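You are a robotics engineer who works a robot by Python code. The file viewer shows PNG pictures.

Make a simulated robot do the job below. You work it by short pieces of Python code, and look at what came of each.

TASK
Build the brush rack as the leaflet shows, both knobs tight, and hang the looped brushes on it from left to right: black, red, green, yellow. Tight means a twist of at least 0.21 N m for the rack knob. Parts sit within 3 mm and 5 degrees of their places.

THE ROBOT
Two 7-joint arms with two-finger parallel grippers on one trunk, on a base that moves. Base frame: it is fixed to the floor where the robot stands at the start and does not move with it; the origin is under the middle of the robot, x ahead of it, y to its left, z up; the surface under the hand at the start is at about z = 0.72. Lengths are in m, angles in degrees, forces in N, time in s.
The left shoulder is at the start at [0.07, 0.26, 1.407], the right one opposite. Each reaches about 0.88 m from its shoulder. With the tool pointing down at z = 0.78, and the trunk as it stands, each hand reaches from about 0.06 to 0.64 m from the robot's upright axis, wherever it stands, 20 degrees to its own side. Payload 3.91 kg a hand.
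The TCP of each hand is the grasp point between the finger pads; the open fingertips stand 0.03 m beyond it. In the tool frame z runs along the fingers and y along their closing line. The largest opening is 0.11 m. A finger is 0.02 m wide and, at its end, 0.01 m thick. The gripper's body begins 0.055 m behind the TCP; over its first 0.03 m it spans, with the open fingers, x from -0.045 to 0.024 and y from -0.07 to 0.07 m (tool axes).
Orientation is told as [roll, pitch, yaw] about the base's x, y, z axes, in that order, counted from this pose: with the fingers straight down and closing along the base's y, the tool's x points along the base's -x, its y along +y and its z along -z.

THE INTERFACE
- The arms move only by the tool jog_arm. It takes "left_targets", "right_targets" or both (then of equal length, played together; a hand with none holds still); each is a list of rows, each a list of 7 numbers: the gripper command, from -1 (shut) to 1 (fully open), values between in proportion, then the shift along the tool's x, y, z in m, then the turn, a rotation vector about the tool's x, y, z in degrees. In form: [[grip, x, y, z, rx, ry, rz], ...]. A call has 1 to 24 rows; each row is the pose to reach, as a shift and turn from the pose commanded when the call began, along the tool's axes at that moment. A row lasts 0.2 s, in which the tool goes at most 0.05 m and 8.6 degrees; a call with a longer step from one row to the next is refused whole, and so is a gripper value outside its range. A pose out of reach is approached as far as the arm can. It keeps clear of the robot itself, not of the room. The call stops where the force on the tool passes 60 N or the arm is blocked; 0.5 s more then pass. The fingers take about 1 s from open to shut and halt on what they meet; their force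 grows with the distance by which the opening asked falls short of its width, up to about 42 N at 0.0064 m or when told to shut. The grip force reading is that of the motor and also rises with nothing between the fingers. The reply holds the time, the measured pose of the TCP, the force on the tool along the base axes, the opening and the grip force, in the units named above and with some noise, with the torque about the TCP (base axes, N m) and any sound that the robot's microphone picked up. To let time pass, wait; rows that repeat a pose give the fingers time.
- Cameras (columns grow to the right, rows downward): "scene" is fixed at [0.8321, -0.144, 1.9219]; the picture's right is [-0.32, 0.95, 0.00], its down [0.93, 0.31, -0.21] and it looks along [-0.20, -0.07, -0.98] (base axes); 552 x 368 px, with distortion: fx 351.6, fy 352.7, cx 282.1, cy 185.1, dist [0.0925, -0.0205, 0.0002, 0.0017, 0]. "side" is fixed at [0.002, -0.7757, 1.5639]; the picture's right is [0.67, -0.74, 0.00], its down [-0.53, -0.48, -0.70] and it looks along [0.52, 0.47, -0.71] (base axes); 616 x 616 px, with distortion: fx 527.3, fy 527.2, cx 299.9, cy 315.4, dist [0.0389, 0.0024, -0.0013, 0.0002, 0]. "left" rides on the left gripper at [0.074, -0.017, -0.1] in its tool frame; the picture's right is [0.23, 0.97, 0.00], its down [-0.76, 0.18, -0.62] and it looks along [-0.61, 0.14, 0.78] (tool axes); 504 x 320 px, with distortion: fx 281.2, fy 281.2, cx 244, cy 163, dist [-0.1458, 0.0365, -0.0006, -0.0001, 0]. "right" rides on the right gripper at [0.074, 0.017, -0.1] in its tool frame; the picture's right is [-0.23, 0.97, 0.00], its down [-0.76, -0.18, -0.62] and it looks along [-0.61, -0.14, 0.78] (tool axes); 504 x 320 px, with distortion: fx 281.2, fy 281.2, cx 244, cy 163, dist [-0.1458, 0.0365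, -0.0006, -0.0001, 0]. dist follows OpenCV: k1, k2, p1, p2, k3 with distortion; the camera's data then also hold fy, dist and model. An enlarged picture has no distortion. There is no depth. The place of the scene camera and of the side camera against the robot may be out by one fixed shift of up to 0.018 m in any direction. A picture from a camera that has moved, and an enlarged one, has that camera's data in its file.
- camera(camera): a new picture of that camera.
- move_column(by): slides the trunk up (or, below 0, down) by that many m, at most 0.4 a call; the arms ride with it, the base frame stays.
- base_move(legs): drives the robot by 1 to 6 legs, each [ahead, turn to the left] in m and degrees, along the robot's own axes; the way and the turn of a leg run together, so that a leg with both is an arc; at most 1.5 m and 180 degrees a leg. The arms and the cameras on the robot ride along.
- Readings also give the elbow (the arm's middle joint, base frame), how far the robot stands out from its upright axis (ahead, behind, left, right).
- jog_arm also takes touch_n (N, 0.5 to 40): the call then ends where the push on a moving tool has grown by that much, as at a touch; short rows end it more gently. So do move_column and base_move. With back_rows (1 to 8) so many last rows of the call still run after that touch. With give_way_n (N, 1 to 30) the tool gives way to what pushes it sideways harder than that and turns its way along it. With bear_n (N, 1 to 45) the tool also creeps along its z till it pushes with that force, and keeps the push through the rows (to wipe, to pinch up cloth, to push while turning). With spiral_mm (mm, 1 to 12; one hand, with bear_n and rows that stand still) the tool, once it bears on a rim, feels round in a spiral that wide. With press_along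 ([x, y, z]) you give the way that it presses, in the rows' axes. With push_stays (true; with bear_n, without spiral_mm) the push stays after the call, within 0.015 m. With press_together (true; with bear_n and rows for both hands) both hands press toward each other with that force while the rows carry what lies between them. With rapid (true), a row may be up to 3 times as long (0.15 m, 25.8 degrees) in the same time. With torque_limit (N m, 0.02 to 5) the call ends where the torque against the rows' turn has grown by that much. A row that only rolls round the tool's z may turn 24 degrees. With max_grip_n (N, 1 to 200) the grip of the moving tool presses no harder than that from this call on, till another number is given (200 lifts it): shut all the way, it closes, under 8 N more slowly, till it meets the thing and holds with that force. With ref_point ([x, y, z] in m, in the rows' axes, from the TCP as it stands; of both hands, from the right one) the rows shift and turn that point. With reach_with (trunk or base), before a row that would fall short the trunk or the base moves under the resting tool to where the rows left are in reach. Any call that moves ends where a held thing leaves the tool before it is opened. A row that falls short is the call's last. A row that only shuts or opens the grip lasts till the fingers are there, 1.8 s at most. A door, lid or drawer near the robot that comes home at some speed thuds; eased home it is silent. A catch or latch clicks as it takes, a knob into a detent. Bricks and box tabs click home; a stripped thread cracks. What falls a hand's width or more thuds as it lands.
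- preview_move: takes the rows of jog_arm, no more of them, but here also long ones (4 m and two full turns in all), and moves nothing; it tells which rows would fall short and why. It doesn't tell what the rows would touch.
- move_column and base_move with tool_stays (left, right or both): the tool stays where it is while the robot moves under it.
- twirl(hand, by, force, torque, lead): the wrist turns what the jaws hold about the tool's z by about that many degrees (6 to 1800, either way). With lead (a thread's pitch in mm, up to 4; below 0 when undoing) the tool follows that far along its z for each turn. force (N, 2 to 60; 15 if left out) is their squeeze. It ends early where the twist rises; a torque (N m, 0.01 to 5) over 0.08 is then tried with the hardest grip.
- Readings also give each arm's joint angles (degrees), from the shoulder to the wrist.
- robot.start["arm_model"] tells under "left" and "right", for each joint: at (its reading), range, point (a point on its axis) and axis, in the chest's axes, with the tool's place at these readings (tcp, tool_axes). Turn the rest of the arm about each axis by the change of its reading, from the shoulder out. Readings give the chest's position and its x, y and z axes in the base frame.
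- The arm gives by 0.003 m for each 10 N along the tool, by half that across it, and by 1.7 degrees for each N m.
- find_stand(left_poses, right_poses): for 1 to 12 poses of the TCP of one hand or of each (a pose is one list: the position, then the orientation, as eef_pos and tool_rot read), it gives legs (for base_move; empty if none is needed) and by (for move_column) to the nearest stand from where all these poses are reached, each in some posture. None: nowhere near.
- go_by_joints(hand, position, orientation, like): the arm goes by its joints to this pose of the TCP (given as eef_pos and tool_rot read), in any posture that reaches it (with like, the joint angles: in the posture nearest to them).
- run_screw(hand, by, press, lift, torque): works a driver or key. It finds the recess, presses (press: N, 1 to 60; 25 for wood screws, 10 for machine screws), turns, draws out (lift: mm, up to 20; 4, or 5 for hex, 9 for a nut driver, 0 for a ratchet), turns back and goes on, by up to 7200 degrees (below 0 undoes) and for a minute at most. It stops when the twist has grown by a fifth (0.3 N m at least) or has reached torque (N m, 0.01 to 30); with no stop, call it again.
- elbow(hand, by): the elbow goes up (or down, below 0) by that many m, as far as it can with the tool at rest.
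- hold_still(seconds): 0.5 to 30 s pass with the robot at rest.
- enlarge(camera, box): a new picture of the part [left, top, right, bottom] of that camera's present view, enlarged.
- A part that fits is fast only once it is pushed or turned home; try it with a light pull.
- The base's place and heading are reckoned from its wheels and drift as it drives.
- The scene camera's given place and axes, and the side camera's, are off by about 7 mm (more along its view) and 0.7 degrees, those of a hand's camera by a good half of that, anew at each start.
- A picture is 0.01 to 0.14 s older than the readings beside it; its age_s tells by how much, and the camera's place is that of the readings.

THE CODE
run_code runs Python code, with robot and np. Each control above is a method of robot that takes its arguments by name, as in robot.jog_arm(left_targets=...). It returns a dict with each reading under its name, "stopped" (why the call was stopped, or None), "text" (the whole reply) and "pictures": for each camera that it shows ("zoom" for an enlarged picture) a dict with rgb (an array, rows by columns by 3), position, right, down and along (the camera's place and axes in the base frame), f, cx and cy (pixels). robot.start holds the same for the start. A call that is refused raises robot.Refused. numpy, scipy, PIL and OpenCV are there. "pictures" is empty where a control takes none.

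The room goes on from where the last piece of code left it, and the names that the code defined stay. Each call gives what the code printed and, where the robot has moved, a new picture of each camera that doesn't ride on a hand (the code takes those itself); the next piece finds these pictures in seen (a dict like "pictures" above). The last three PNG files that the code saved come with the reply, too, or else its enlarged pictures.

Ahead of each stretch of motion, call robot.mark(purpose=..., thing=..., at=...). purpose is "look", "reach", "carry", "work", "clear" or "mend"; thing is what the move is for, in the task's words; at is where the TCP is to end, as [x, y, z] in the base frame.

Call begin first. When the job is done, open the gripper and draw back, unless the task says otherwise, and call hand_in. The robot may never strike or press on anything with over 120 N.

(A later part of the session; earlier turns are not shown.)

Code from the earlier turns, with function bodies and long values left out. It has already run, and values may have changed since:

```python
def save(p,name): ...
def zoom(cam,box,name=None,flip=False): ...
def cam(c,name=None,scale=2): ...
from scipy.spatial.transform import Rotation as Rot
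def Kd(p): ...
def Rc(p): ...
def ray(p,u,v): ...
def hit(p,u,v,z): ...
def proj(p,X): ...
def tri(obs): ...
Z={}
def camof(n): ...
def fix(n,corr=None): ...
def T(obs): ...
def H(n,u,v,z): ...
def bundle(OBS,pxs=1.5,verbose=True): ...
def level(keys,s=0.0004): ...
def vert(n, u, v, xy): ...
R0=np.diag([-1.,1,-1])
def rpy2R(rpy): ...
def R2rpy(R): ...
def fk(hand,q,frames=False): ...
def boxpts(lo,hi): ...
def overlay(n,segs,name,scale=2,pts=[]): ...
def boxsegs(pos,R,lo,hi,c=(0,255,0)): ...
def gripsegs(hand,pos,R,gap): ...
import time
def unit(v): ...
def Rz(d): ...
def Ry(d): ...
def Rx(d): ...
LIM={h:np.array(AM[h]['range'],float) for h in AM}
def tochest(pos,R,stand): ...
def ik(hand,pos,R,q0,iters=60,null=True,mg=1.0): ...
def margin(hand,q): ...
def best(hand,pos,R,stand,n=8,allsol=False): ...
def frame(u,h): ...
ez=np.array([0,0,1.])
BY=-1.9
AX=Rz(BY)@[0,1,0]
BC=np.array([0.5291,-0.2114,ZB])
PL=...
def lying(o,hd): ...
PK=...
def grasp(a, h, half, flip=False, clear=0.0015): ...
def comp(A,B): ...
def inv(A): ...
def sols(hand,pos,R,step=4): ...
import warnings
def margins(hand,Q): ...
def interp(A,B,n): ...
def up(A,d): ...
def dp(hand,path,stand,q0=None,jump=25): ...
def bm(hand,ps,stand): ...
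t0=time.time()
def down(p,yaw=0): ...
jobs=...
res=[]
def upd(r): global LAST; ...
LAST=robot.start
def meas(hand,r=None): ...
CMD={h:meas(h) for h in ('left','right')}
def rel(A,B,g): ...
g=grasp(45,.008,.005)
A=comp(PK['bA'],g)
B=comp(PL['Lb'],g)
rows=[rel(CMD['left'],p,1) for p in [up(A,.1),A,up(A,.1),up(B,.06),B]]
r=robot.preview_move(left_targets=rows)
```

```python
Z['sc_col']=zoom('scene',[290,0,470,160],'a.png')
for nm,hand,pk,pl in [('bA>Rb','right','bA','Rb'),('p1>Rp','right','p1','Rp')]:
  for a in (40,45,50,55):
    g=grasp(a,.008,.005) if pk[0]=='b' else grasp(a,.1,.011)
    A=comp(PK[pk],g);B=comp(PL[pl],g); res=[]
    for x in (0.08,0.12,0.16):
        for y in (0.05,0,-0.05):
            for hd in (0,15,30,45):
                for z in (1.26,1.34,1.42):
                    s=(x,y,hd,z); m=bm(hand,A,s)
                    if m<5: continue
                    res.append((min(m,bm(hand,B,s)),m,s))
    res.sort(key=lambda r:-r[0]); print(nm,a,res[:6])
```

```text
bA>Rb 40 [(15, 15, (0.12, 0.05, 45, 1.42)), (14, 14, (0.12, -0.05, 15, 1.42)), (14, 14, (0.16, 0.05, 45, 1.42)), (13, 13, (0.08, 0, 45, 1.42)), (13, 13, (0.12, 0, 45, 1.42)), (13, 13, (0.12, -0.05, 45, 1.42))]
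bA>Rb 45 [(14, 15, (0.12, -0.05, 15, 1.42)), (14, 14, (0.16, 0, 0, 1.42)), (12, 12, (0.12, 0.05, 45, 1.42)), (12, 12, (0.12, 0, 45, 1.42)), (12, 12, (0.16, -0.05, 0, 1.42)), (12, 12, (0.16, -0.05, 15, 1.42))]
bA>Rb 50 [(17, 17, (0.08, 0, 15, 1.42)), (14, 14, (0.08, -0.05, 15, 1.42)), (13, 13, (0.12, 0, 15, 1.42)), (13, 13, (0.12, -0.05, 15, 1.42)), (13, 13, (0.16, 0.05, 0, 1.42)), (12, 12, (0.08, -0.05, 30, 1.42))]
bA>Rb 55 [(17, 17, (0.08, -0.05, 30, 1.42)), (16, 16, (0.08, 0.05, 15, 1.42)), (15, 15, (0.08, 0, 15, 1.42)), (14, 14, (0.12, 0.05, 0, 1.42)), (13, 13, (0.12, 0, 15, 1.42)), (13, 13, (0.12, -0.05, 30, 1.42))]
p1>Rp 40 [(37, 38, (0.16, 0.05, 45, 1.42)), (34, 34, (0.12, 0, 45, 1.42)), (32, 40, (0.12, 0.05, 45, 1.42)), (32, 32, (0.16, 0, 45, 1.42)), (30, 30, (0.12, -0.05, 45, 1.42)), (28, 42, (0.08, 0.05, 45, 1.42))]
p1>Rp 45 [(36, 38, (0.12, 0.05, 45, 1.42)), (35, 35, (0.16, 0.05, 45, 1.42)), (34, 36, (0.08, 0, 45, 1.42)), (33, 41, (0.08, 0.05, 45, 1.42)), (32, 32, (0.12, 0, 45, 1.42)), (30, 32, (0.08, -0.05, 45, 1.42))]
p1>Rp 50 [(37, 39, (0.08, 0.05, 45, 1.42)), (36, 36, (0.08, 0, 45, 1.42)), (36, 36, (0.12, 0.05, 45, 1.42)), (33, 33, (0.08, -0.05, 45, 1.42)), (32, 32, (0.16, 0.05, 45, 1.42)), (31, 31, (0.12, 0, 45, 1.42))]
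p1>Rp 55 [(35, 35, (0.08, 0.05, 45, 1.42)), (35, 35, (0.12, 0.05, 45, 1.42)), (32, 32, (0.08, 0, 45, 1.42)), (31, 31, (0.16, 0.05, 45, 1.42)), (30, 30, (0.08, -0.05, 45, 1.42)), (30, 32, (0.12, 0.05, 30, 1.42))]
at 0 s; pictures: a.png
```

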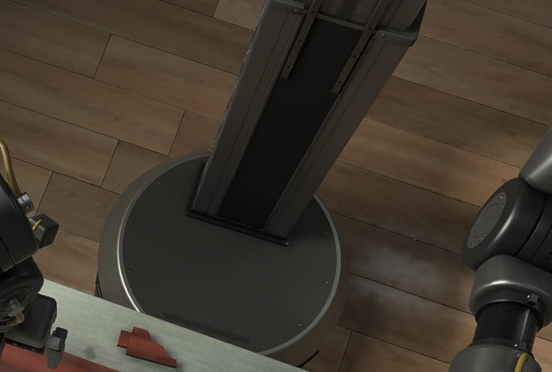

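```python
print([H('sc_col',u,v,0.28) for u,v in [(186,213),(289,245),(118,255),(336,275)]])
def pp_path(pk,pl,g,lift=0.1,pre=0.05,n=16):
    A=comp(PK[pk],g);B=comp(PL[pl],g)
    P1=up(PK[pk],lift);P2=up(PL[pl],pre)
    return [A]+interp(A,up(A,lift),3)+[comp(p,g) for p in interp(P1,P2,n)]+interp(up(B,pre),B,2)
for nm,hand,pk,pl,gs in [('bA>Rb','right','bA','Rb',[(a,grasp(a,.008,.005)) for a in (45,52)]),('p1>Rp','right','p1','Rp',[(a,grasp(a,.1,.011)) for a in (45,52)]),('bB>Lb','left','bB','Lb',[(a,grasp(a,.008,.005)) for a in (35,45)]),('p2>Lp','right','p2','Lp',[(-8,grasp(-8,.095,.011)),('flip',grasp(-8,.095,.011,True))])]:
  for a,g in gs:
    path=pp_path(pk,pl,g); res=[]
    for x in (0.1,0.14,0.18,0.22):
        for hd in (0,10,20,30):
            v=max(((dp(hand,path,(x,0,hd,z))+(z,)) for z in ((1.34,1.42) if pl[0]=='R' else (1.2,1.28,1.36))),key=lambda r:r[0])
            res.append((v[0],(x,hd,v[2]),v[1]))
    res.sort(key=lambda r:-r[0]); print(nm,a,[(r[0],r[1]) for r in res[:16]])
    if res[0][2] is not None: print(np.round(res[0][2][[0,3,8,13,19,-1]]))
```

```text
[array([-0.037 , -0.1143,  0.28  ]), array([-0.0367,  0.1121,  0.28  ]), array([ 0.0999, -0.2222,  0.28  ]), array([-0.0033,  0.2228,  0.28  ])]
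bA>Rb 45 [(1.4, (0.22, 30, 1.42)), (1.2, (0.1, 30, 1.42)), (1.2, (0.14, 30, 1.42)), (1.0, (0.18, 30, 1.42)), (-1, (0.1, 0, 1.34)), (-1, (0.1, 10, 1.34)), (-1, (0.1, 20, 1.34)), (-1, (0.14, 0, 1.34)), (-1, (0.14, 10, 1.34)), (-1, (0.14, 20, 1.34)), (-1, (0.18, 0, 1.34)), (-1, (0.18, 10, 1.34)), (-1, (0.18, 20, 1.34)), (-1, (0.22, 0, 1.34)), (-1, (0.22, 10, 1.34)), (-1, (0.22, 20, 1.34))]
[[  36.  -10. -140.   61.  -79.  -12.  124.]
 [  50.  -12. -143.   94.  -79.   -5.  148.]
 [  49.   21. -133.  117.  -74.  -41.  108.]
 [  47.   60. -127.  114.  -37.  -28.   16.]
 [  51.   60. -137.   80.  -35.   28.  -40.]
 [  42.   52. -134.   67.  -31.   33.  -40.]]
bA>Rb 52 [(-1, (0.1, 0, 1.34)), (-1, (0.1, 10, 1.34)), (-1, (0.1, 20, 1.34)), (-1, (0.1, 30, 1.34)), (-1, (0.14, 0, 1.34)), (-1, (0.14, 10, 1.34)), (-1, (0.14, 20, 1.34)), (-1, (0.14, 30, 1.34)), (-1, (0.18, 0, 1.34)), (-1, (0.18, 10, 1.34)), (-1, (0.18, 20, 1.34)), (-1, (0.18, 30, 1.34)), (-1, (0.22, 0, 1.34)), (-1, (0.22, 10, 1.34)), (-1, (0.22, 20, 1.34)), (-1, (0.22, 30, 1.34))]
p1>Rp 45 [(10.9, (0.1, 30, 1.34)), (8.9, (0.14, 30, 1.42)), (8.1, (0.1, 20, 1.42)), (7.9, (0.14, 20, 1.42)), (7.2, (0.18, 20, 1.42)), (6.4, (0.18, 30, 1.42)), (6.3, (0.22, 20, 1.42)), (3.4, (0.22, 10, 1.42)), (3.0, (0.22, 30, 1.42)), (2.6, (0.1, 10, 1.34)), (2.3, (0.18, 10, 1.42)), (0.9, (0.18, 0, 1.34)), (0.4, (0.14, 10, 1.34)), (-1.0, (0.1, 0, 1.34)), (-1.0, (0.14, 0, 1.34)), (-1, (0.22, 0, 1.34))]
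[[ 59.  -8. 130.  75.  17.  19. 148.]
 [ 74. -10. 135.  96.  12.  12. 136.]
 [ 72. -11. 118. 114.  48. -11.  92.]
 [ 81.   7. 122. 114.  58.   2.  40.]
 [ 82.  24. 130.  92.  59.  36.   8.]
 [ 73.  24. 133.  82.  64.  33.  16.]]
p1>Rp 52 [(10.0, (0.1, 30, 1.42)), (7.7, (0.14, 30, 1.42)), (4.5, (0.1, 20, 1.42)), (3.7, (0.18, 30, 1.42)), (3.0, (0.22, 20, 1.42)), (2.9, (0.14, 20, 1.42)), (0.8, (0.22, 30, 1.42)), (-1.0, (0.1, 0, 1.34)), (-1, (0.1, 10, 1.34)), (-1, (0.14, 0, 1.34)), (-1, (0.14, 10, 1.34)), (-1, (0.18, 0, 1.34)), (-1, (0.18, 10, 1.34)), (-1, (0.18, 20, 1.34)), (-1, (0.22, 0, 1.34)), (-1, (0.22, 10, 1.34))]
[[ 44.   0. 131.  40.  13.  43. 156.]
 [ 59. -10. 130.  74.  13.  27. 148.]
 [ 69. -10. 134. 103.  23.  -7. 104.]
 [ 69.   2. 124. 107.  55. -11.  52.]
 [ 69.  21. 129.  83.  67.  21.  16.]
 [ 62.  22. 133.  71.  68.  19.  24.]]
bB>Lb 35 [(8.4, (0.14, 0, 1.36)), (8.3, (0.1, 0, 1.36)), (6.3, (0.18, 10, 1.36)), (6.1, (0.1, 10, 1.28)), (6.0, (0.14, 10, 1.36)), (4.9, (0.18, 0, 1.36)), (4.6, (0.22, 10, 1.36)), (4.4, (0.18, 20, 1.36)), (2.8, (0.22, 30, 1.36)), (1.8, (0.22, 0, 1.36)), (1.6, (0.1, 20, 1.28)), (1.5, (0.14, 20, 1.28)), (1.1, (0.22, 20, 1.36)), (-1, (0.1, 30, 1.2)), (-1.0, (0.14, 30, 1.2)), (-1.0, (0.18, 30, 1.2))]
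[[  45.   -7.   71.   36.   61.  -67.   -8.]
 [  27.  -14.   41.   78.   15. -106.   52.]
 [   9.  -14.   -3.   96.   55.  -91.   16.]
 [  -5.  -14.  -31.  100.   58.  -59.    4.]
 [  -4.   -7.  -69.   82.   67.  -28.    0.]
 [  -5.  -10.  -63.   70.   58.  -20.    8.]]
bB>Lb 45 [(5.4, (0.14, 0, 1.36)), (4.3, (0.1, 10, 1.28)), (4.0, (0.18, 10, 1.36)), (3.9, (0.1, 0, 1.36)), (2.4, (0.14, 20, 1.28)), (2.0, (0.14, 10, 1.36)), (1.8, (0.22, 20, 1.36)), (1.6, (0.22, 10, 1.36)), (1.1, (0.18, 0, 1.36)), (-1.0, (0.1, 20, 1.2)), (-1, (0.1, 30, 1.2)), (-1.0, (0.14, 30, 1.2)), (-1.0, (0.18, 20, 1.2)), (-1.0, (0.18, 30, 1.2)), (-1, (0.22, 0, 1.2)), (-1.0, (0.22, 30, 1.2))]
[[  44.   -0.   73.   27.   50.  -75.    0.]
 [  33.  -15.   61.   73.   -2. -109.   56.]
 [  13.  -17.    9.   92.   52.  -99.    8.]
 [  -2.  -16.  -24.  101.   59.  -72.   -4.]
 [ -10.  -14.  -53.   88.   61.  -33.  -16.]
 [ -11.  -15.  -48.   78.   51.  -26.   -8.]]
p2>Lp -8 [(19.9, (0.18, 0, 1.36)), (19.5, (0.1, 0, 1.28)), (19.3, (0.14, 10, 1.36)), (19.0, (0.22, 0, 1.36)), (18.8, (0.1, 20, 1.36)), (18.4, (0.18, 10, 1.36)), (17.6, (0.1, 30, 1.36)), (17.2, (0.14, 20, 1.36)), (16.9, (0.22, 10, 1.36)), (15.2, (0.14, 30, 1.36)), (15.1, (0.18, 20, 1.36)), (13.6, (0.22, 20, 1.36)), (12.5, (0.18, 30, 1.36)), (9.2, (0.1, 10, 1.28)), (9.1, (0.22, 30, 1.36)), (5.2, (0.14, 0, 1.28))]
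[[  56.   36. -114.   32.  -33.   16.  104.]
 [  63.   51.  -96.   59.  -50.   -2.  100.]
 [  53.   62. -100.  107.  -11.  -44.  104.]
 [  -9.   31.  -50.  115.   51.  -33.   12.]
 [ -19.    1.  -54.   84.   60.   30.    8.]
 [ -16.   -3.  -52.   67.   64.   36.   20.]]
p2>Lp flip [(4.0, (0.1, 30, 1.36)), (3.9, (0.1, 20, 1.36)), (3.9, (0.14, 30, 1.36)), (3.9, (0.18, 30, 1.36)), (3.9, (0.22, 30, 1.36)), (2.1, (0.1, 0, 1.28)), (0.4, (0.14, 20, 1.36)), (0.3, (0.14, 10, 1.36)), (-1, (0.1, 10, 1.2)), (-1, (0.14, 0, 1.2)), (-1, (0.18, 0, 1.2)), (-1, (0.18, 10, 1.2)), (-1, (0.18, 20, 1.2)), (-1, (0.22, 0, 1.2)), (-1, (0.22, 10, 1.2)), (-1, (0.22, 20, 1.2))]
[[  26.   62.  -91.   32.  -20.   24.  -68.]
 [  -5.   74.  -25.   56.  -48.    2.  -88.]
 [ -35.   35.   34.  106.  -38.  -42. -112.]
 [ -34.   34.  -23.  118.   58.  -29. -156.]
 [ -24.    2.  -34.   89.   71.   27. -164.]
 [ -21.   -5.  -24.   75.   66.   36. -156.]]
at 0 s; pictures: none, as the robot has not moved
```

```python
t0=time.time()
RES={}
for nm,hand,pk,pl,g in [('bB>Rb','left','bB','Rb',grasp(52,.008,.005)),('bA>Rb','left','bA','Rb',grasp(52,.008,.005)),('p1>Rp','left','p1','Rp',grasp(50,.1,.011)),('bA>Lb','left','bA','Lb',grasp(45,.008,.005)),('bB>Lb','left','bB','Lb',grasp(45,.008,.005))]:
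    path=pp_path(pk,pl,g,n=12); A=path[0];B=path[-1]; res=[]
    for x in (0.1,0.18):
      for y in (0,-0.1,-0.2):
        for hd in (-15,-30,-45,-60):
            vs=[(dp(hand,path,(x,y,hd,z),jump=30)+(z,)) for z in (1.18,1.26,1.34,1.42) if min(bm(hand,A,(x,y,hd,z)),bm(hand,B,(x,y,hd,z)))>8]
            if not vs: continue
            v=max(vs,key=lambda r:r[0]); res.append((v[0],(x,y,hd,v[2]),v[1]))
    res.sort(key=lambda r:-r[0]); print(nm,[(r[0],r[1]) for r in res[:14]]); RES[nm]=res
    if res[0][2] is not None: print(np.round(res[0][2][[0,3,7,11,15,-1]]))
print(time.time()-t0)
```

```text
bB>Rb [(-1, (0.1, 0, -60, 1.26)), (-1, (0.1, -0.1, -45, 1.18)), (-1, (0.1, -0.1, -60, 1.26)), (-1, (0.1, -0.2, -30, 1.18)), (-1, (0.1, -0.2, -45, 1.18)), (-1, (0.18, 0, -45, 1.26)), (-1, (0.18, 0, -60, 1.26)), (-1.0, (0.18, -0.1, -30, 1.18)), (-1, (0.18, -0.1, -45, 1.18)), (-1, (0.18, -0.1, -60, 1.26)), (-1, (0.18, -0.2, -30, 1.18)), (-1, (0.18, -0.2, -45, 1.26))]
bA>Rb [(23.1, (0.1, -0.2, -60, 1.42)), (19.8, (0.1, -0.1, -60, 1.42)), (18.3, (0.1, -0.2, -45, 1.42)), (15.8, (0.18, -0.2, -45, 1.42)), (15.8, (0.18, -0.2, -60, 1.42)), (5.0, (0.1, -0.2, -30, 1.34)), (3.6, (0.18, -0.1, -45, 1.42)), (0.1, (0.18, -0.2, -30, 1.42)), (-1, (0.1, 0, -60, 1.26)), (-1, (0.1, -0.1, -45, 1.26)), (-1, (0.18, 0, -60, 1.34)), (-1, (0.18, -0.1, -60, 1.34))]
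[[ -28.   39.  -71.   69.   50.   17. -140.]
 [ -27.   54.  -85.   96.   61.    5. -148.]
 [   6.   62. -100.  117.   35.  -35. -108.]
 [  33.   58.  -88.  108.  -36.  -23.  -32.]
 [  48.   41.  -92.   67.  -57.   21.  -12.]
 [  49.   34. -104.   54.  -47.   30.  -12.]]
p1>Rp [(34.5, (0.18, 0, -60, 1.42)), (32.7, (0.1, -0.1, -60, 1.42)), (31.4, (0.18, -0.1, -45, 1.42)), (30.6, (0.1, 0, -60, 1.34)), (30.6, (0.18, -0.1, -60, 1.42)), (29.6, (0.1, -0.2, -45, 1.42)), (29.5, (0.18, -0.2, -45, 1.42)), (29.4, (0.1, -0.2, -60, 1.42)), (28.5, (0.18, 0, -45, 1.26)), (28.2, (0.18, -0.2, -30, 1.42)), (27.8, (0.1, -0.1, -45, 1.34)), (25.8, (0.1, -0.2, -30, 1.26)), (25.0, (0.1, 0, -45, 1.18)), (22.5, (0.18, -0.1, -30, 1.18))]
[[  29.   32.  -95.   57.   17.    3. -120.]
 [  32.   46.  -89.   86.    9.  -12. -124.]
 [  29.   41.  -63.  101.  -40.  -38.  -76.]
 [  69.   32. -110.   93.  -42.   -6.   -8.]
 [  69.   24. -112.   68.  -45.   32.   16.]
 [  63.   19. -110.   54.  -47.   34.    8.]]
bA>Lb [(15.8, (0.18, 0, -15, 1.42)), (11.9, (0.1, 0, -15, 1.42)), (11.8, (0.18, 0, -30, 1.42)), (11.8, (0.18, -0.1, -15, 1.42)), (11.8, (0.18, -0.1, -30, 1.42)), (11.8, (0.18, -0.1, -45, 1.42)), (11.8, (0.18, -0.2, -45, 1.42)), (11.1, (0.18, 0, -45, 1.42)), (10.5, (0.1, 0, -30, 1.42)), (8.4, (0.18, 0, -60, 1.42)), (8.0, (0.1, -0.1, -30, 1.42)), (7.9, (0.1, 0, -45, 1.42)), (7.9, (0.18, -0.1, -60, 1.42)), (7.8, (0.1, -0.2, -60, 1.42))]
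[[ -13.   -2.  -25.   73.  -29.  -27.  152.]
 [ -22.   -7.  -15.   98.  -41.  -47.  156.]
 [  -4.   10.  -49.  103.  -13.  -67.  140.]
 [  27.   13.  -92.   99.  -18.  -84.  156.]
 [  38.    5. -115.   89.  -31.  -97.  156.]
 [  38.    0. -125.   78.  -21.  -89.  156.]]
bB>Lb [(11.8, (0.18, 0, -60, 1.42)), (4.3, (0.1, 0, -30, 1.42)), (4.0, (0.18, 0, -15, 1.42)), (3.7, (0.18, 0, -30, 1.42)), (-1.0, (0.1, 0, -15, 1.26)), (-1.0, (0.1, 0, -45, 1.34)), (-1, (0.1, 0, -60, 1.34)), (-1, (0.1, -0.1, -15, 1.26)), (-1.0, (0.1, -0.1, -30, 1.34)), (-1, (0.1, -0.1, -45, 1.26)), (-1, (0.1, -0.1, -60, 1.34)), (-1, (0.1, -0.2, -15, 1.26)), (-1, (0.18, 0, -45, 1.34)), (-1, (0.18, -0.1, -15, 1.26))]
[[-30.  36.   7.  22. -51.  51. 156.]
 [-49.  23.  51.  63. -71.  18. 160.]
 [-53.  10.  40. 107. -49. -22. 148.]
 [-48.  -5.   9. 120.  17. -49.  68.]
 [-32.  -9. -25. 101.  72. -21.  12.]
 [-29.  -7. -26.  87.  69. -21.  24.]]
6.99018931388855
at 0 s; pictures: none, as the robot has not moved
```

```python
t0=time.time()
def scan(nm,hand,pk,pl,g,xs=(0.1,0.18),ys=(0,-0.1,-0.2),hds=(15,0,-15,-30,-45),zs=(1.18,1.26,1.34,1.42),top=12):
    path=pp_path(pk,pl,g,n=12); A=path[0];B=path[-1]; res=[]
    for x in xs:
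      for y in ys:
        for hd in hds:
            vs=[(dp(hand,path,(x,y,hd,z),jump=30)+(z,)) for z in zs if min(bm(hand,A,(x,y,hd,z)),bm(hand,B,(x,y,hd,z)))>6]
            if not vs: continue
            v=max(vs,key=lambda r:r[0]); res.append((v[0],(x,y,hd,v[2]),v[1]))
    res.sort(key=lambda r:-r[0]); print(nm,hand,[(r[0],r[1]) for r in res[:top] if r[0]>0]); RES[nm+hand]=res
    if res and res[0][2] is not None and res[0][0]>0: print(np.round(res[0][2][[0,7,11,-1]]))
for hand in ('left','right'):
    for pk,pl in [('bB','Rb'),('bA','Rb'),('bA','Lb'),('bB','Lb'),('p1','Rp'),('p1','Lp')]:
        if hand=='right' and pk=='bB': continue
        scan(pk+'>'+pl+' flip',hand,pk,pl,grasp(45,.008,.005,True) if pk[0]=='b' else grasp(45,.1,.011,True))
print(time.time()-t0)
```

```text
bB>Rb flip left []
bA>Rb flip left [(12.0, (0.18, -0.2, -45, 1.42))]
[[ -17.   42.  -80.   85.   36.    0.   24.]
 [  -7.   48.  -62.  120.  -12.  -50.   72.]
 [  39.   36.  -86.  101.  -56.  -22.  152.]
 [  50.    5. -115.   29.  -56.   45.  160.]]
bA>Lb flip left [(37.2, (0.1, -0.2, 15, 1.42)), (33.5, (0.1, -0.2, 0, 1.42)), (30.4, (0.1, -0.1, 0, 1.42)), (30.4, (0.18, -0.2, 15, 1.42)), (25.9, (0.1, 0, -15, 1.42)), (24.8, (0.1, -0.1, 15, 1.42)), (24.0, (0.1, -0.2, -15, 1.42)), (24.0, (0.1, -0.2, -45, 1.42)), (23.7, (0.18, -0.1, 15, 1.42)), (20.3, (0.1, 0, -30, 1.42)), (20.1, (0.1, 0, 0, 1.42)), (20.0, (0.1, -0.2, -30, 1.42))]
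[[  33.   14.  -94.   60.  -27.    8.   16.]
 [  45.   19.  -92.   90.  -43.  -29.    4.]
 [  37.   18.  -87.   92.  -32.  -57.  -44.]
 [  31.   15. -107.   74.   30.  -48. -112.]]
bB>Lb flip left [(23.6, (0.1, 0, 0, 1.34)), (20.3, (0.1, 0, -30, 1.42)), (18.3, (0.1, -0.1, -15, 1.34)), (18.3, (0.18, 0, -15, 1.42)), (15.5, (0.18, -0.1, 0, 1.34)), (15.4, (0.18, 0, 0, 1.42)), (14.4, (0.1, 0, -45, 1.42)), (12.5, (0.18, 0, 15, 1.34)), (12.5, (0.18, -0.1, 15, 1.34)), (12.1, (0.18, -0.1, -15, 1.42)), (11.1, (0.18, 0, -30, 1.42)), (10.8, (0.1, 0, -15, 1.34))]
[[  53.   26. -111.   35.  -14.   46.   40.]
 [  55.   35.  -83.   89.  -49.  -17.   12.]
 [  54.   17.  -91.   98.  -60.  -56.    4.]
 [  42.    1. -119.   83.   26.  -82.  -88.]]
p1>Rp flip left [(8.0, (0.1, -0.1, -30, 1.26)), (8.0, (0.1, -0.2, -45, 1.42)), (7.8, (0.1, -0.2, -30, 1.34)), (7.4, (0.1, -0.2, -15, 1.18)), (5.4, (0.18, -0.2, -30, 1.42)), (4.0, (0.1, 0, -45, 1.26)), (4.0, (0.1, -0.1, -45, 1.34)), (4.0, (0.18, -0.1, -30, 1.34)), (4.0, (0.18, -0.1, -45, 1.42)), (3.9, (0.18, 0, -45, 1.34))]
[[  52.   28.  -89.   74.  -24.   -0.   52.]
 [  86.   23. -111.  100.  -43.   -4.  128.]
 [  84.   11.  -99.   80.  -69.   19.  156.]
 [  79.  -15. -138.   28.  -68.   76.  164.]]
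p1>Lp flip left [(8.9, (0.1, -0.2, -30, 1.42)), (3.5, (0.1, -0.1, -45, 1.42)), (3.4, (0.1, -0.2, -45, 1.42)), (2.3, (0.1, -0.1, -15, 1.34)), (2.1, (0.18, -0.2, -15, 1.42))]
[[  42.   21. -108.   41.    0.   24.   52.]
 [  48.   47.  -88.   97.  -38.  -24.   24.]
 [  24.   44.  -54.  116.  -73.  -66.    8.]
 [  37.   38. -109.  112.  -62. -102.   12.]]
bA>Rb flip right []
bA>Lb flip right []
p1>Rp flip right [(4.6, (0.1, 0, 15, 1.42))]
[[  45.   -3.  124.   23.   18.   50.  -24.]
 [  77.  -16.  137.   94.   25.    4.  -84.]
 [  79.   -4.  132.   92.   50.   12. -128.]
 [  63.   17.  142.   44.   71.   46. -136.]]
p1>Lp flip right []
12.058754920959473
at 0 s; pictures: none, as the robot has not moved
```

```python
def links(hand,Q):
    """shoulder, elbow, j5, j6 points and rotations, chest frame, for many postures"""
    s=1. if hand=='left' else -1.; q=np.radians(np.atleast_2d(Q))
    S=np.array([0.0697,0.2602*s,0.])
    R3=Rot.from_euler('YXZ',np.c_[-q[:,0],s*q[:,1],s*q[:,2]]); E=S+R3.apply([0.031,0,-0.3783])
    R4=R3*Rot.from_euler('y',-q[:,3:4]); P5=E+R4.apply([-0.031,0,-0.2321])
    R5=R4*Rot.from_euler('x',s*q[:,4:5]); W=P5+R5.apply([0,0,-0.0776])
    return S+0*E,E,P5,W,R4,R5
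def segd(X,a,b):
    d=b-a; t=np.clip(((X-a)@d)/(d@d),0,1); return np.linalg.norm(X-a-t[...,None]*d,axis=-1)
LO=np.array([0.6925,-0.481,0.722]); LU=unit(np.array([0.7386,-0.0652,0.722])-LO); LV=np.array([0.8404,-0.4992,0.9842])-LO; LV-=LU*(LV@LU); LH=np.linalg.norm(LV); LV/=LH; LN=np.cross(LU,LV)
def leafd(X):
    D=X-LO; a=D@LU; b=D@LV; n=D@LN
    return np.sqrt((a-np.clip(a,-0.003,0.421))**2+(b-np.clip(b,0,LH))**2+n**2)
OBST=[]  # capsules (a,b,r)
def armclear(hand,Q,stand):
    S,E,P5,W,_,_=links(hand,Q); x,y,hd,z=stand
    X=np.stack([S+(E-S)*.5,S+(E-S)*.75,E,E+(P5-E)*.33,E+(P5-E)*.66,P5,W],1); r=np.array([.055,.055,.065,.055,.055,.06,.055])
    body=np.minimum(np.linalg.norm(np.maximum(np.abs(X-[0.03,0,-0.02])-[.11,.15,.13],0),axis=-1),np.linalg.norm(np.maximum(np.abs(X-[-.1,0,-.5])-[.08,.115,.7],0),axis=-1))
    Xw=X@Rz(hd).T+[x,y,z]
    tab=np.linalg.norm(np.maximum(np.abs(Xw-[0.67,-0.215,0.68])-[.31,.61,.04],0),axis=-1)
    d=np.minimum(np.minimum(body,tab),leafd(Xw))
    for a,b,rr in OBST: d=np.minimum(d,segd(Xw,np.array(a),np.array(b))-rr)
    return (d-r).min(1)
def dp(hand,path,stand,q0=None,jump=30):
    prev=None;val=None;back=[];QS=[]
    for ps in path:
        Q=sols(hand,*tochest(*ps,stand))
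        if len(Q)==0: return -1,None
        m=np.minimum(margins(hand,Q),armclear(hand,Q,stand)*1500)
        if m.max()<0: return -1,None
        if prev is None: val=m if q0 is None else np.where(np.abs(Q-q0).max(1)<jump,99,-1)
        else:
            D=np.abs(Q[:,None]-prev[None]).max(2); V=np.where(D<jump,val[None]-D*1e-3,-1); b=V.argmax(1); back.append(b); val=np.minimum(V.max(1),m)
        if val.max()<0: return -1,None
        prev=Q;QS.append(Q)
    k=val.argmax(); v=val[k]; ks=[k]
    for b in back[::-1]: k=b[k]; ks.append(k)
    return round(float(v),1),np.array([Q[k] for Q,k in zip(QS,ks[::-1])])
def chain(poses,dl=0.06,da=14):
    out=[poses[0]]
    for A,B in zip(poses,poses[1:]):
        n=max(1,int(np.ceil(max(np.linalg.norm(B[0]-A[0])/dl,np.degrees(Rot.from_matrix(A[1].T@B[1]).magnitude())/da)))); out+=interp(A,B,n)
    return out
# panel: frame u = long axis, t = pattern side, h = up when standing
PANC=np.array([0.5423,0.1816,0.736]); 
PK['pan']=(PANC,frame(Rz(12.3)@[0,1,0],Rz(12.3)@[1,0,0])); PL['pan']=(BC+[0,0,0.065],frame(AX,ez))
def gpan(sg): 
    z=np.array([0,-1.,0]); y=np.array([0,0,sg*1.]); return np.array([0,0.021,0]),np.array([np.cross(y,z),y,z]).T
TASKS={}
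for sg in (1,-1):
    g=gpan(sg); A=comp(PK['pan'],g);B=comp(PL['pan'],g); TASKS['pan%d'%sg]=chain([A,up(A,.08),(up(B,.27)[0]+[-.02,.1,0],B[1]),up(B,.25),B])
for yw in (0,180):
    A=down([0.676,-0.648,0.751],yw-1.9);B=down(BC+[0,0,0.292],yw+90-1.9); TASKS['bar%d'%yw]=chain([A,up(A,.15),up(B,.06),B])
TASKS['knR']=chain([down([0.8995,-0.637,0.755],-30),down([0.8995,-0.637,0.85],-30)])
TASKS['knL']=chain([down([0.899,0.303,0.755],15),down([0.899,0.303,0.85],15)])
for nm,yy,yp in (('brG',0.025,-0.242),('brR',0.176,-0.18),('brK',0.076,-0.118),('brY',0.126,-0.304)):
    A=down([0.82,yy,0.755],-2.5); B=(np.array([0.48,yp,0.94]),Rz(BY)@Ry(-90)@R0); TASKS[nm]=chain([A,up(A,.1),(B[0]+[-.04,0,0],B[1]),B])
TASKS['bB>Lb']=pp_path('bB','Lb',grasp(45,.008,.005,True),n=12); TASKS['p2>Lp']=pp_path('p2','Lp',grasp(-8,.095,.011),n=12)
def scan2(nm,hand,xs,ys,hds,zs,top=14):
    path=TASKS[nm]; res=[]
    for x in xs:
      for y in ys:
        for hd in hds:
            vs=[(dp(hand,path,(x,y,hd,z))+(z,)) for z in zs if min(bm(hand,path[0],(x,y,hd,z)),bm(hand,path[-1],(x,y,hd,z)))>6]
            if not vs: continue
            v=max(vs,key=lambda r:r[0]); res.append((round(v[0]),(x,y,hd,v[2]),v[1]))
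    res.sort(key=lambda r:-r[0]); print(nm,hand,' '.join('%d:%s'%(r[0],str(r[1]).replace(' ','')) for r in res[:top] if r[0]>0)); RES[nm+hand]=res
t0=time.time()
G=dict(xs=(0.1,0.18),ys=(0,-0.08,-0.16),hds=(30,15,0,-15,-30),zs=(1.1,1.2,1.3,1.4))
for nm,hand in [('bB>Lb','left'),('p2>Lp','right'),('pan1','left'),('pan-1','left'),('pan1','right'),('pan-1','right'),('bar0','right'),('bar180','right')]: scan2(nm,hand,**G)
print(time.time()-t0)
```

```text
bB>Lb left 26:(0.1,0,-15,1.4) 18:(0.1,0,-30,1.4) 18:(0.18,-0.16,15,1.3) 17:(0.1,-0.08,-30,1.4) 16:(0.1,-0.16,-15,1.3) 16:(0.18,0,0,1.4) 15:(0.18,0,-15,1.4) 14:(0.18,-0.08,-15,1.4) 10:(0.18,-0.08,0,1.4) 8:(0.18,0,-30,1.4) 1:(0.1,0,0,1.3)
p2>Lp right 19:(0.18,0,-15,1.3) 18:(0.1,0,15,1.3) 15:(0.1,-0.08,-15,1.2) 14:(0.1,-0.08,0,1.3) 13:(0.1,0,0,1.3) 12:(0.18,-0.08,-30,1.2) 11:(0.1,-0.08,15,1.3) 9:(0.18,-0.08,-15,1.3)
pan1 left 
pan-1 left 
pan1 right 
pan-1 right 
bar0 right 16:(0.1,-0.16,0,1.2) 16:(0.18,-0.16,-15,1.2) 15:(0.18,-0.08,-15,1.2) 12:(0.1,-0.16,-15,1.1) 10:(0.1,-0.08,0,1.2) 8:(0.18,0,-15,1.1)
bar180 right 16:(0.1,-0.16,0,1.2) 16:(0.18,-0.16,-15,1.2) 15:(0.18,-0.08,-15,1.2) 12:(0.1,-0.16,-15,1.1) 10:(0.1,-0.08,0,1.2) 8:(0.18,0,-15,1.1)
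8.470441102981567
at 0 s; pictures: none, as the robot has not moved
```

```python
def bm2(hand,ps,stand):
    Q=sols(hand,*tochest(*ps,stand))
    if not len(Q): return -1
    return int(np.minimum(margins(hand,Q),armclear(hand,Q,stand)*1500).max())
for hand in ('left','right'):
  for sg in (1,-1):
    g=gpan(sg); A=comp(PK['pan'],g);B=comp(PL['pan'],g); res=[]
    for x in (-0.1,-0.05,0,0.05,0.1):
      for y in (0.1,0,-0.1,-0.2):
        for hd in (45,30,15,0,-15,-30,-45):
            v=max((min(bm2(hand,up(B,.25),(x,y,hd,z)),bm2(hand,B,(x,y,hd,z))),z) for z in (1.2,1.3,1.42))
            if v[0]>5: res.append((v[0],max(bm2(hand,A,(x,y,hd,z)) for z in (1.2,1.3,1.4)),(x,y,hd,v[1])))
    res.sort(key=lambda r:-min(r[0],r[1]+15)); print(hand,sg,res[:12])
t0=time.time()
for nm in ('brG','brR','brK','brY'):
    for hand in ('left',): scan2(nm,hand,xs=(0.05,0.1,0.15),ys=(0,-0.08,-0.16),hds=(15,0,-15,-30,-45),zs=(1.1,1.2,1.3,1.4))
scan2('knR','right',xs=(0.15,0.2,0.25),ys=(-0.08,-0.16,-0.24),hds=(15,0,-15),zs=(1.0,1.1,1.2))
scan2('knL','left',xs=(0.15,0.2,0.25),ys=(0,-0.08,-0.16,-0.24),hds=(15,0,-15),zs=(1.0,1.1,1.2))
print(time.time()-t0)
```

```text
left 1 [(20, 60, (-0.1, -0.2, -45, 1.42)), (18, 58, (-0.05, -0.2, -45, 1.42)), (17, 34, (-0.1, -0.2, -15, 1.3)), (16, 42, (-0.1, -0.2, -30, 1.3)), (15, 55, (-0.1, -0.1, -45, 1.42)), (15, 24, (-0.1, -0.2, 0, 1.2)), (15, 60, (-0.05, -0.1, -45, 1.42)), (15, 40, (-0.05, -0.2, -15, 1.3)), (14, 45, (-0.1, -0.1, -30, 1.3)), (14, 63, (0, -0.2, -45, 1.42)), (13, 62, (0, -0.1, -45, 1.42)), (12, 36, (-0.05, -0.2, 0, 1.3))]
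left -1 [(20, 48, (-0.1, -0.2, -45, 1.42)), (18, 48, (-0.05, -0.2, -45, 1.42)), (17, 34, (-0.1, -0.2, -15, 1.3)), (16, 38, (-0.1, -0.2, -30, 1.3)), (15, 48, (-0.1, -0.1, -45, 1.42)), (15, 24, (-0.1, -0.2, 0, 1.2)), (15, 52, (-0.05, -0.1, -45, 1.42)), (15, 40, (-0.05, -0.2, -15, 1.3)), (14, 44, (-0.1, -0.1, -30, 1.3)), (14, 48, (0, -0.2, -45, 1.42)), (13, 52, (0, -0.1, -45, 1.42)), (12, 36, (-0.05, -0.2, 0, 1.3))]
right 1 [(32, 29, (-0.1, 0.1, 30, 1.42)), (33, 15, (-0.1, 0.1, 15, 1.42)), (30, 21, (-0.05, 0.1, 15, 1.42)), (29, 22, (-0.1, 0, 30, 1.42)), (26, 29, (-0.05, 0.1, 30, 1.42)), (25, 30, (-0.1, 0, 45, 1.42)), (25, 23, (0, 0.1, 15, 1.42)), (24, 39, (-0.1, 0.1, 45, 1.42)), (24, 24, (-0.1, -0.1, 45, 1.42)), (23, 24, (-0.05, 0, 30, 1.42)), (23, 11, (-0.05, -0.1, 30, 1.42)), (21, 29, (-0.05, 0, 45, 1.42))]
right -1 [(32, 29, (-0.1, 0.1, 30, 1.42)), (33, 16, (-0.1, 0.1, 15, 1.42)), (30, 21, (-0.05, 0.1, 15, 1.42)), (29, 22, (-0.1, 0, 30, 1.42)), (26, 29, (-0.05, 0.1, 30, 1.42)), (25, 32, (-0.1, 0, 45, 1.42)), (25, 23, (0, 0.1, 15, 1.42)), (24, 40, (-0.1, 0.1, 45, 1.42)), (24, 24, (-0.1, -0.1, 45, 1.42)), (23, 24, (-0.05, 0, 30, 1.42)), (23, 11, (-0.05, -0.1, 30, 1.42)), (21, 34, (-0.05, 0, 45, 1.42))]
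brG left 
brR left 
brK left 
brY left 
knR right 24:(0.25,-0.16,15,1.0) 23:(0.25,-0.08,15,1.0) 23:(0.25,-0.24,15,1.1) 22:(0.15,-0.24,15,1.2) 22:(0.2,-0.24,15,1.2) 21:(0.25,-0.24,0,1.2) 19:(0.2,-0.16,15,1.0) 18:(0.25,-0.16,0,1.2) 17:(0.15,-0.16,15,1.1) 17:(0.2,-0.16,0,1.1) 16:(0.25,-0.08,0,1.1) 15:(0.25,-0.24,-15,1.1) 13:(0.2,-0.08,15,1.1) 13:(0.2,-0.24,0,1.1)
knL left 23:(0.2,0,0,1.2) 23:(0.25,-0.08,-15,1.2) 22:(0.15,-0.08,-15,1.2) 22:(0.2,0,-15,1.2) 22:(0.2,-0.08,-15,1.1) 22:(0.25,-0.16,-15,1.2) 21:(0.25,0,-15,1.2) 21:(0.25,-0.08,0,1.2) 20:(0.2,-0.16,-15,1.1) 20:(0.25,-0.24,-15,1.1) 19:(0.25,0,0,1.2) 17:(0.25,-0.16,0,1.1) 16:(0.15,0,-15,1.1) 16:(0.15,-0.16,-15,1.1)
5.021538257598877
at 0 s; pictures: none, as the robot has not moved
```

```python
def bz(hand,poses,st,zs=(1.05,1.15,1.25,1.35,1.42)):
    return max((min(bm2(hand,p,st+(z,)) for p in poses),z) for z in zs)
t0=time.time()
for hand in ('left','right'):
  for a in (0,20,35):
    res=[]
    for x in (0.05,0.1,0.15,0.2):
      for y in (0.1,0,-0.1,-0.2):
        for hd in ((0,-20,-40,-60) if hand=='left' else (0,20,40,60)):
            picks=[(np.array([0.80,yy,0.755]),Rz(-2.5)@Ry(a)@R0) for yy in (0.025,0.176)]
            pls=[(np.array([0.48,yp,0.92]),Rz(BY)@Ry(a-90)@R0) for yp in (-0.118,-0.304)]
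            v=bz(hand,picks,(x,y,hd),(1.05,1.15,1.25))
            if v[0]<5: continue
            w=bz(hand,pls,(x,y,hd),(1.22,1.32,1.42))
            res.append((min(v[0],w[0]),v,w,(x,y,hd)))
    res.sort(key=lambda r:-r[0]); print(hand,a,res[:7])
print(time.time()-t0)
```

```text
left 0 [(8, (20, 1.25), (8, 1.32), (0.05, -0.2, -20)), (7, (33, 1.25), (7, 1.42), (0.05, -0.2, -40)), (5, (28, 1.25), (5, 1.42), (0.05, 0, -40)), (2, (28, 1.25), (2, 1.32), (0.1, -0.2, -20)), (1, (35, 1.15), (1, 1.32), (0.05, -0.2, -60)), (1, (27, 1.25), (1, 1.32), (0.15, -0.2, 0)), (0, (36, 1.25), (0, 1.42), (0.05, -0.1, -60))]
left 20 [(10, (19, 1.25), (10, 1.42), (0.05, 0, -40)), (6, (6, 1.15), (7, 1.42), (0.1, -0.1, -20)), (3, (13, 1.15), (3, 1.42), (0.15, -0.2, 0)), (2, (29, 1.05), (2, 1.42), (0.05, -0.2, -60)), (1, (29, 1.05), (1, 1.42), (0.05, -0.1, -60)), (0, (19, 1.25), (0, 1.42), (0.05, -0.1, -40)), (-1, (19, 1.25), (-1, 1.32), (0.05, 0.1, -60))]
left 35 [(0, (8, 1.25), (0, 1.42), (0.1, -0.1, -40)), (-1, (7, 1.05), (-1, 1.22), (0.05, -0.1, -60)), (-1, (14, 1.05), (-1, 1.32), (0.1, 0, -60)), (-1, (20, 1.05), (-1, 1.42), (0.1, -0.1, -60)), (-1, (16, 1.05), (-1, 1.22), (0.1, -0.2, -60)), (-1, (6, 1.25), (-1, 1.42), (0.15, 0.1, -40)), (-1, (17, 1.25), (-1, 1.42), (0.15, 0.1, -60))]
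right 0 [(21, (21, 1.25), (21, 1.42), (0.15, 0.1, 20)), (20, (28, 1.25), (20, 1.42), (0.05, 0.1, 40)), (20, (24, 1.15), (20, 1.42), (0.05, 0, 40)), (20, (20, 1.15), (25, 1.42), (0.1, 0.1, 20)), (17, (17, 1.05), (29, 1.42), (0.05, 0.1, 20)), (17, (23, 1.25), (17, 1.42), (0.1, 0.1, 40)), (16, (16, 1.25), (18, 1.42), (0.2, 0.1, 20))]
right 20 [(14, (17, 1.25), (14, 1.42), (0.2, 0.1, 20)), (13, (13, 1.15), (16, 1.42), (0.15, 0.1, 20)), (12, (19, 1.25), (12, 1.42), (0.1, 0.1, 40)), (10, (13, 1.15), (10, 1.42), (0.1, 0, 40)), (8, (20, 1.25), (8, 1.42), (0.05, 0.1, 60)), (8, (19, 1.25), (8, 1.42), (0.15, 0.1, 40)), (7, (7, 1.15), (17, 1.42), (0.05, 0.1, 40))]
right 35 [(8, (9, 1.25), (8, 1.42), (0.15, 0.1, 40)), (3, (9, 1.25), (3, 1.42), (0.1, 0.1, 60)), (2, (19, 1.25), (2, 1.42), (0.2, 0.1, 40)), (0, (9, 1.15), (0, 1.42), (0.1, -0.1, 60)), (-1, (12, 1.25), (-1, 1.32), (0.1, 0, 60)), (-1, (20, 1.25), (-1, 1.32), (0.15, 0.1, 60)), (-1, (17, 1.25), (-1, 1.32), (0.15, 0, 60))]
8.062415838241577
at 0 s; pictures: none, as the robot has not moved
```

```python
def gpan(sg,b=0,du=0.):
    # b>0: tool leans toward +u (hand on the left), points to -u
    c,s=np.cos(np.radians(b)),np.sin(np.radians(b))
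    z=np.array([-s,-c,0]); y=np.array([0,0,sg*1.]); t=-0.003-0.007+0.01*abs(s)+0.03*c
    return np.array([du,0,0])-z*t/c,np.array([np.cross(y,z),y,z]).T
t0=time.time()
for b in (30,45):
  for sg in (1,-1):
    g=gpan(sg,b); A=comp(PK['pan'],g);B=comp(PL['pan'],g); res=[]
    for x in (0,0.05,0.1,0.15):
      for y in (0,-0.08,-0.16):
        for hd in (15,0,-15,-30,-45,-60):
            w=bz('left',[up(B,.25),up(B,.12),B],(x,y,hd),(1.22,1.32,1.42))
            if w[0]<8: continue
            v=bz('left',[A],(x,y,hd),(1.22,1.32,1.42)); res.append((min(v[0],w[0]),v,w,(x,y,hd)))
    res.sort(key=lambda r:-r[0]); print('panel',b,sg,res[:14])
for b in (25,):
  for a in (0,15):
    res=[]
    for x in (0.05,0.1,0.15,0.2):
      for y in (0,-0.08,-0.16):
        for hd in (0,-15,-30,-45):
            picks=[(np.array([0.80,yy,0.755]),Rz(-2.5)@Rx(-b)@Ry(a)@R0) for yy in (0.025,0.176)]
            pls=[(np.array([0.48,yp,0.92]),Rz(BY-b)@Ry(a-90)@R0) for yp in (-0.118,-0.304)]
            v=bz('left',picks,(x,y,hd),(1.05,1.15,1.25))
            if v[0]<5: continue
            w=bz('left',pls,(x,y,hd),(1.22,1.32,1.42))
            res.append((min(v[0],w[0]),v,w,(x,y,hd)))
    res.sort(key=lambda r:-r[0]); print('brush',b,a,res[:8])
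print(time.time()-t0)
```

```text
panel 30 1 [(29, (46, 1.32), (29, 1.32), (0, -0.16, 0)), (28, (56, 1.32), (28, 1.32), (0, -0.08, -15)), (26, (66, 1.32), (26, 1.42), (0, -0.16, -30)), (25, (36, 1.22), (25, 1.22), (0, -0.16, 15)), (25, (44, 1.32), (25, 1.32), (0.1, -0.16, 15)), (24, (66, 1.42), (24, 1.32), (0, 0, -30)), (24, (60, 1.42), (24, 1.42), (0, -0.08, -45)), (23, (41, 1.32), (23, 1.22), (0.05, -0.16, 15)), (23, (49, 1.32), (23, 1.32), (0.05, -0.16, 0)), (23, (57, 1.32), (23, 1.42), (0.05, -0.16, -15)), (23, (63, 1.42), (23, 1.42), (0.1, -0.16, -15)), (23, (69, 1.42), (23, 1.42), (0.15, -0.16, -15)), (22, (47, 1.42), (22, 1.42), (0, 0, -60)), (22, (48, 1.32), (22, 1.22), (0, -0.08, 0))]
panel 30 -1 [(29, (34, 1.22), (29, 1.32), (0, -0.16, 0)), (28, (40, 1.22), (28, 1.32), (0, -0.08, -15)), (26, (44, 1.42), (26, 1.42), (0, -0.16, -30)), (25, (31, 1.22), (25, 1.22), (0, -0.16, 15)), (25, (32, 1.22), (25, 1.32), (0.1, -0.16, 15)), (24, (44, 1.42), (24, 1.32), (0, 0, -30)), (24, (52, 1.42), (24, 1.42), (0, -0.08, -45)), (23, (32, 1.22), (23, 1.22), (0.05, -0.16, 15)), (23, (35, 1.22), (23, 1.32), (0.05, -0.16, 0)), (23, (36, 1.42), (23, 1.42), (0.05, -0.16, -15)), (23, (34, 1.42), (23, 1.42), (0.1, -0.16, -15)), (23, (32, 1.42), (23, 1.42), (0.15, -0.16, -15)), (22, (47, 1.42), (22, 1.42), (0, 0, -60)), (22, (40, 1.22), (22, 1.22), (0, -0.08, 0))]
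panel 45 1 [(31, (48, 1.22), (31, 1.32), (0, -0.16, 0)), (30, (42, 1.22), (30, 1.22), (0, -0.16, 15)), (29, (67, 1.32), (29, 1.42), (0, -0.08, -30)), (29, (60, 1.22), (29, 1.42), (0, -0.16, -15)), (29, (67, 1.32), (29, 1.42), (0.05, -0.16, -15)), (28, (52, 1.32), (28, 1.22), (0, -0.08, 0)), (28, (60, 1.32), (28, 1.42), (0.15, -0.16, 0)), (27, (55, 1.42), (27, 1.42), (0, 0, -45)), (27, (60, 1.32), (27, 1.42), (0.05, -0.08, -30)), (27, (48, 1.32), (27, 1.32), (0.1, -0.16, 15)), (26, (62, 1.32), (26, 1.22), (0, 0, -15)), (26, (63, 1.32), (26, 1.32), (0, -0.08, -15)), (26, (62, 1.32), (26, 1.42), (0, -0.16, -30)), (26, (53, 1.42), (26, 1.42), (0.05, 0, -45))]
panel 45 -1 [(31, (32, 1.32), (31, 1.32), (0, -0.16, 0)), (30, (31, 1.22), (30, 1.22), (0, -0.16, 15)), (29, (44, 1.32), (29, 1.42), (0, -0.08, -30)), (29, (38, 1.32), (29, 1.42), (0, -0.16, -15)), (29, (36, 1.32), (29, 1.42), (0.05, -0.16, -15)), (28, (36, 1.32), (28, 1.22), (0, -0.08, 0)), (28, (32, 1.42), (28, 1.42), (0.15, -0.16, 0)), (27, (52, 1.42), (27, 1.42), (0, 0, -45)), (27, (48, 1.42), (27, 1.42), (0.05, -0.08, -30)), (27, (32, 1.22), (27, 1.32), (0.1, -0.16, 15)), (26, (42, 1.22), (26, 1.22), (0, 0, -15)), (26, (40, 1.22), (26, 1.32), (0, -0.08, -15)), (26, (48, 1.32), (26, 1.42), (0, -0.16, -30)), (26, (48, 1.42), (26, 1.42), (0.05, 0, -45))]
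brush 25 0 [(26, (30, 1.15), (26, 1.32), (0.05, -0.16, -30)), (24, (40, 1.15), (24, 1.42), (0.05, -0.16, -45)), (24, (42, 1.25), (24, 1.32), (0.1, -0.16, -30)), (23, (29, 1.15), (23, 1.32), (0.1, -0.16, -15)), (21, (21, 1.15), (24, 1.32), (0.05, -0.16, -15)), (21, (38, 1.25), (21, 1.32), (0.15, -0.16, -15)), (20, (46, 1.25), (20, 1.42), (0.1, -0.16, -45)), (20, (27, 1.15), (20, 1.32), (0.15, -0.16, 0))]
brush 25 15 [(21, (33, 1.05), (21, 1.42), (0.1, -0.16, -45)), (20, (21, 1.25), (20, 1.42), (0.05, -0.08, -45)), (17, (17, 1.25), (22, 1.42), (0.1, -0.16, -30)), (17, (17, 1.25), (21, 1.42), (0.15, -0.16, -15)), (16, (16, 1.05), (26, 1.42), (0.05, -0.16, -45)), (16, (40, 1.25), (16, 1.42), (0.1, -0.08, -45)), (15, (27, 1.25), (15, 1.42), (0.05, 0, -45)), (15, (24, 1.15), (15, 1.42), (0.1, -0.08, -30))]
12.808189392089844
at 0 s; pictures: none, as the robot has not moved
```

```python
def table(xy,items,hds=(30,15,0,-15,-30,-45,-60)):
    print('at',xy,hds)
    for nm,hand,poses in items:
        print('%-14s %-5s'%(nm,hand),' '.join('%3d@%.2f'%bz(hand,poses,xy+(hd,)) for hd in hds))
def both(pk,pl,g): return comp(PK[pk],g),comp(PL[pl],g)
items=[]
for nm,hands,pk,pl,g in [('bA>Rb',['left'],'bA','Rb',grasp(52,.008,.005)),('p1>Rp',['left'],'p1','Rp',grasp(50,.1,.011)),('bB>Lb',['left'],'bB','Lb',grasp(45,.008,.005,True)),('bA>Lb',['left'],'bA','Lb',grasp(45,.008,.005,True)),('bB>Rb',['left'],'bB','Rb',grasp(52,.008,.005)),
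     ('p2>Lp',['left','right'],'p2','Lp',grasp(-8,.095,.011)),('p2>Lp fl',['left'],'p2','Lp',grasp(-8,.095,.011,True)),('pan',['left'],'pan','pan',gpan(1,40))]:
    A,B=both(pk,pl,g)
    for h in hands: items+=[(nm+' pick',h,[A,up(A,.08)]),(nm+' place',h,[B,up(B,.25 if pk=='pan' else .06)])]
items+=[('bar pick','right',TASKS['bar0'][:1]),('bar place','right',TASKS['bar0'][-2:]),('knR','right',TASKS['knR']),('knL','left',TASKS['knL']),
        ('knR on','right',[down(PL['Rp'][0]+[0,0,.33],y) for y in (-60,0,60)]),('knL on','left',[down(PL['Lp'][0]+[0,0,.33],y) for y in (-60,0,60)])]
table((0.13,-0.17),items)
table((0.17,-0.21),items)
```

```text
at (0.13, -0.17) (30, 15, 0, -15, -30, -45, -60)
bA>Rb pick     left   32@1.25  28@1.35  28@1.42  24@1.42  24@1.42  24@1.42  20@1.42
bA>Rb place    left   -1@1.42  -1@1.42  -1@1.42   5@1.05  30@1.05  31@1.35  36@1.42
p1>Rp pick     left   -1@1.42   9@1.05  31@1.05  44@1.15  42@1.25  44@1.42  45@1.42
p1>Rp place    left   -1@1.42  -1@1.42  -1@1.42  13@1.05  30@1.15  30@1.15  34@1.42
bB>Lb pick     left   12@1.05  32@1.15  40@1.25  53@1.25  54@1.25  21@1.05   6@1.15
bB>Lb place    left   31@1.25  35@1.42  21@1.42  20@1.42  13@1.42  16@1.42  15@1.42
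bA>Lb pick     left   34@1.25  43@1.35  49@1.42  43@1.42  38@1.42  38@1.42  34@1.42
bA>Lb place    left   31@1.25  35@1.42  21@1.42  20@1.42  13@1.42  16@1.42  15@1.42
bB>Rb pick     left   -1@1.42  27@1.05  28@1.25  32@1.25  40@1.25  20@1.05   9@1.05
bB>Rb place    left   -1@1.42  -1@1.42  -1@1.42   5@1.05  30@1.05  31@1.35  36@1.42
p2>Lp pick     left   -1@1.42  -1@1.42  -1@1.42  -1@1.42   2@1.05  20@1.25  33@1.35
p2>Lp place    left   26@1.25  29@1.25  29@1.25  24@1.25  20@1.25  -1@1.35  -1@1.15
p2>Lp pick     right  50@1.42  42@1.42  35@1.35  27@1.25  10@1.15  -1@1.42  -1@1.42
p2>Lp place    right  -1@1.42  -1@1.42  -1@1.42  -1@1.42  -1@1.42  -1@1.42  -1@1.42
p2>Lp fl pick  left   -1@1.42  -1@1.42  -1@1.42  -1@1.42   2@1.05  20@1.25  33@1.35
p2>Lp fl place left   16@1.35  12@1.15  14@1.42  15@1.42  13@1.42  -1@1.35  -1@1.15
pan pick       left   39@1.25  47@1.35  52@1.35  57@1.42  56@1.42  29@1.42  15@1.35
pan place      left   22@1.25  25@1.35  26@1.42  22@1.42  17@1.42  14@1.42   5@1.42
bar pick       right  55@1.35  42@1.35  38@1.35  32@1.25  17@1.05  -1@1.42  -1@1.42
bar place      right   2@1.42   8@1.42  25@1.15  15@1.15  -1@1.42  -1@1.42  -1@1.42
knR            right  18@1.15  13@1.05  -1@1.42  -1@1.42  -1@1.42  -1@1.42  -1@1.42
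knL            left   -1@1.42  -1@1.42  -1@1.42  14@1.05  19@1.15  31@1.05  25@1.05
knR on         right   2@1.05   3@1.42  -1@1.42   4@1.05  15@1.05   0@1.25  -1@1.42
knL on         left    5@1.15   8@1.25  12@1.35  12@1.05  -1@1.42  -1@1.42  -1@1.42
at (0.17, -0.21) (30, 15, 0, -15, -30, -45, -60)
bA>Rb pick     left   28@1.25  24@1.35  22@1.42  20@1.42  20@1.42  20@1.42  20@1.42
bA>Rb place    left   -1@1.42  -1@1.42  -1@1.42  15@1.05  31@1.05  33@1.42  40@1.42
p1>Rp pick     left   -1@1.42  19@1.05  39@1.05  40@1.25  40@1.42  40@1.42  40@1.42
p1>Rp place    left   -1@1.42  -1@1.42   0@1.05  22@1.05  34@1.05  30@1.42  39@1.42
bB>Lb pick     left   15@1.05  31@1.15  41@1.25  54@1.25  38@1.25  17@1.05   6@1.25
bB>Lb place    left   36@1.35  32@1.42  17@1.42  13@1.42  12@1.42  18@1.42  10@1.42
bA>Lb pick     left   37@1.35  45@1.42  44@1.42  40@1.42  37@1.42  39@1.42  28@1.42
bA>Lb place    left   36@1.35  32@1.42  17@1.42  13@1.42  12@1.42  18@1.42  10@1.42
bB>Rb pick     left   15@1.05  24@1.05  24@1.25  39@1.05  31@1.05  15@1.05   1@1.05
bB>Rb place    left   -1@1.42  -1@1.42  -1@1.42  15@1.05  31@1.05  33@1.42  40@1.42
p2>Lp pick     left   -1@1.42  -1@1.42  -1@1.42  -1@1.42   5@1.15  20@1.35  31@1.42
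p2>Lp place    left   34@1.25  29@1.35  29@1.35  24@1.35  -1@1.15  -1@1.15  -1@1.15
p2>Lp pick     right  48@1.42  44@1.42  36@1.42  28@1.25  16@1.05  -1@1.42  -1@1.42
p2>Lp place    right  -1@1.35  -1@1.42  -1@1.42  -1@1.42  -1@1.42  -1@1.42  -1@1.42
p2>Lp fl pick  left   -1@1.42  -1@1.42  -1@1.42  -1@1.42   6@1.05  22@1.25  31@1.42
p2>Lp fl place left   15@1.42  18@1.42  16@1.42  16@1.42  -1@1.15  -1@1.15  -1@1.15
pan pick       left   38@1.25  47@1.35  53@1.35  56@1.42  46@1.42  26@1.42  13@1.35
pan place      left   25@1.35  27@1.42  22@1.42  17@1.42  15@1.42   1@1.35   4@1.42
bar pick       right  56@1.42  48@1.42  38@1.35  29@1.35  19@1.15  -1@1.42  -1@1.42
bar place      right   1@1.42  17@1.05  22@1.05  12@1.05  -1@1.42  -1@1.42  -1@1.42
knR            right  23@1.25  16@1.15  13@1.05  -1@1.42  -1@1.42  -1@1.42  -1@1.42
knL            left   -1@1.42  -1@1.42  -1@1.42  18@1.15  19@1.05  35@1.05  19@1.15
knR on         right  -1@1.42  -1@1.42   8@1.05   8@1.35   8@1.05   1@1.15  -1@1.42
knL on         left    8@1.05   8@1.35   8@1.05   1@1.42   0@1.05  -1@1.42  -1@1.42
at 0 s; pictures: none, as the robot has not moved
```

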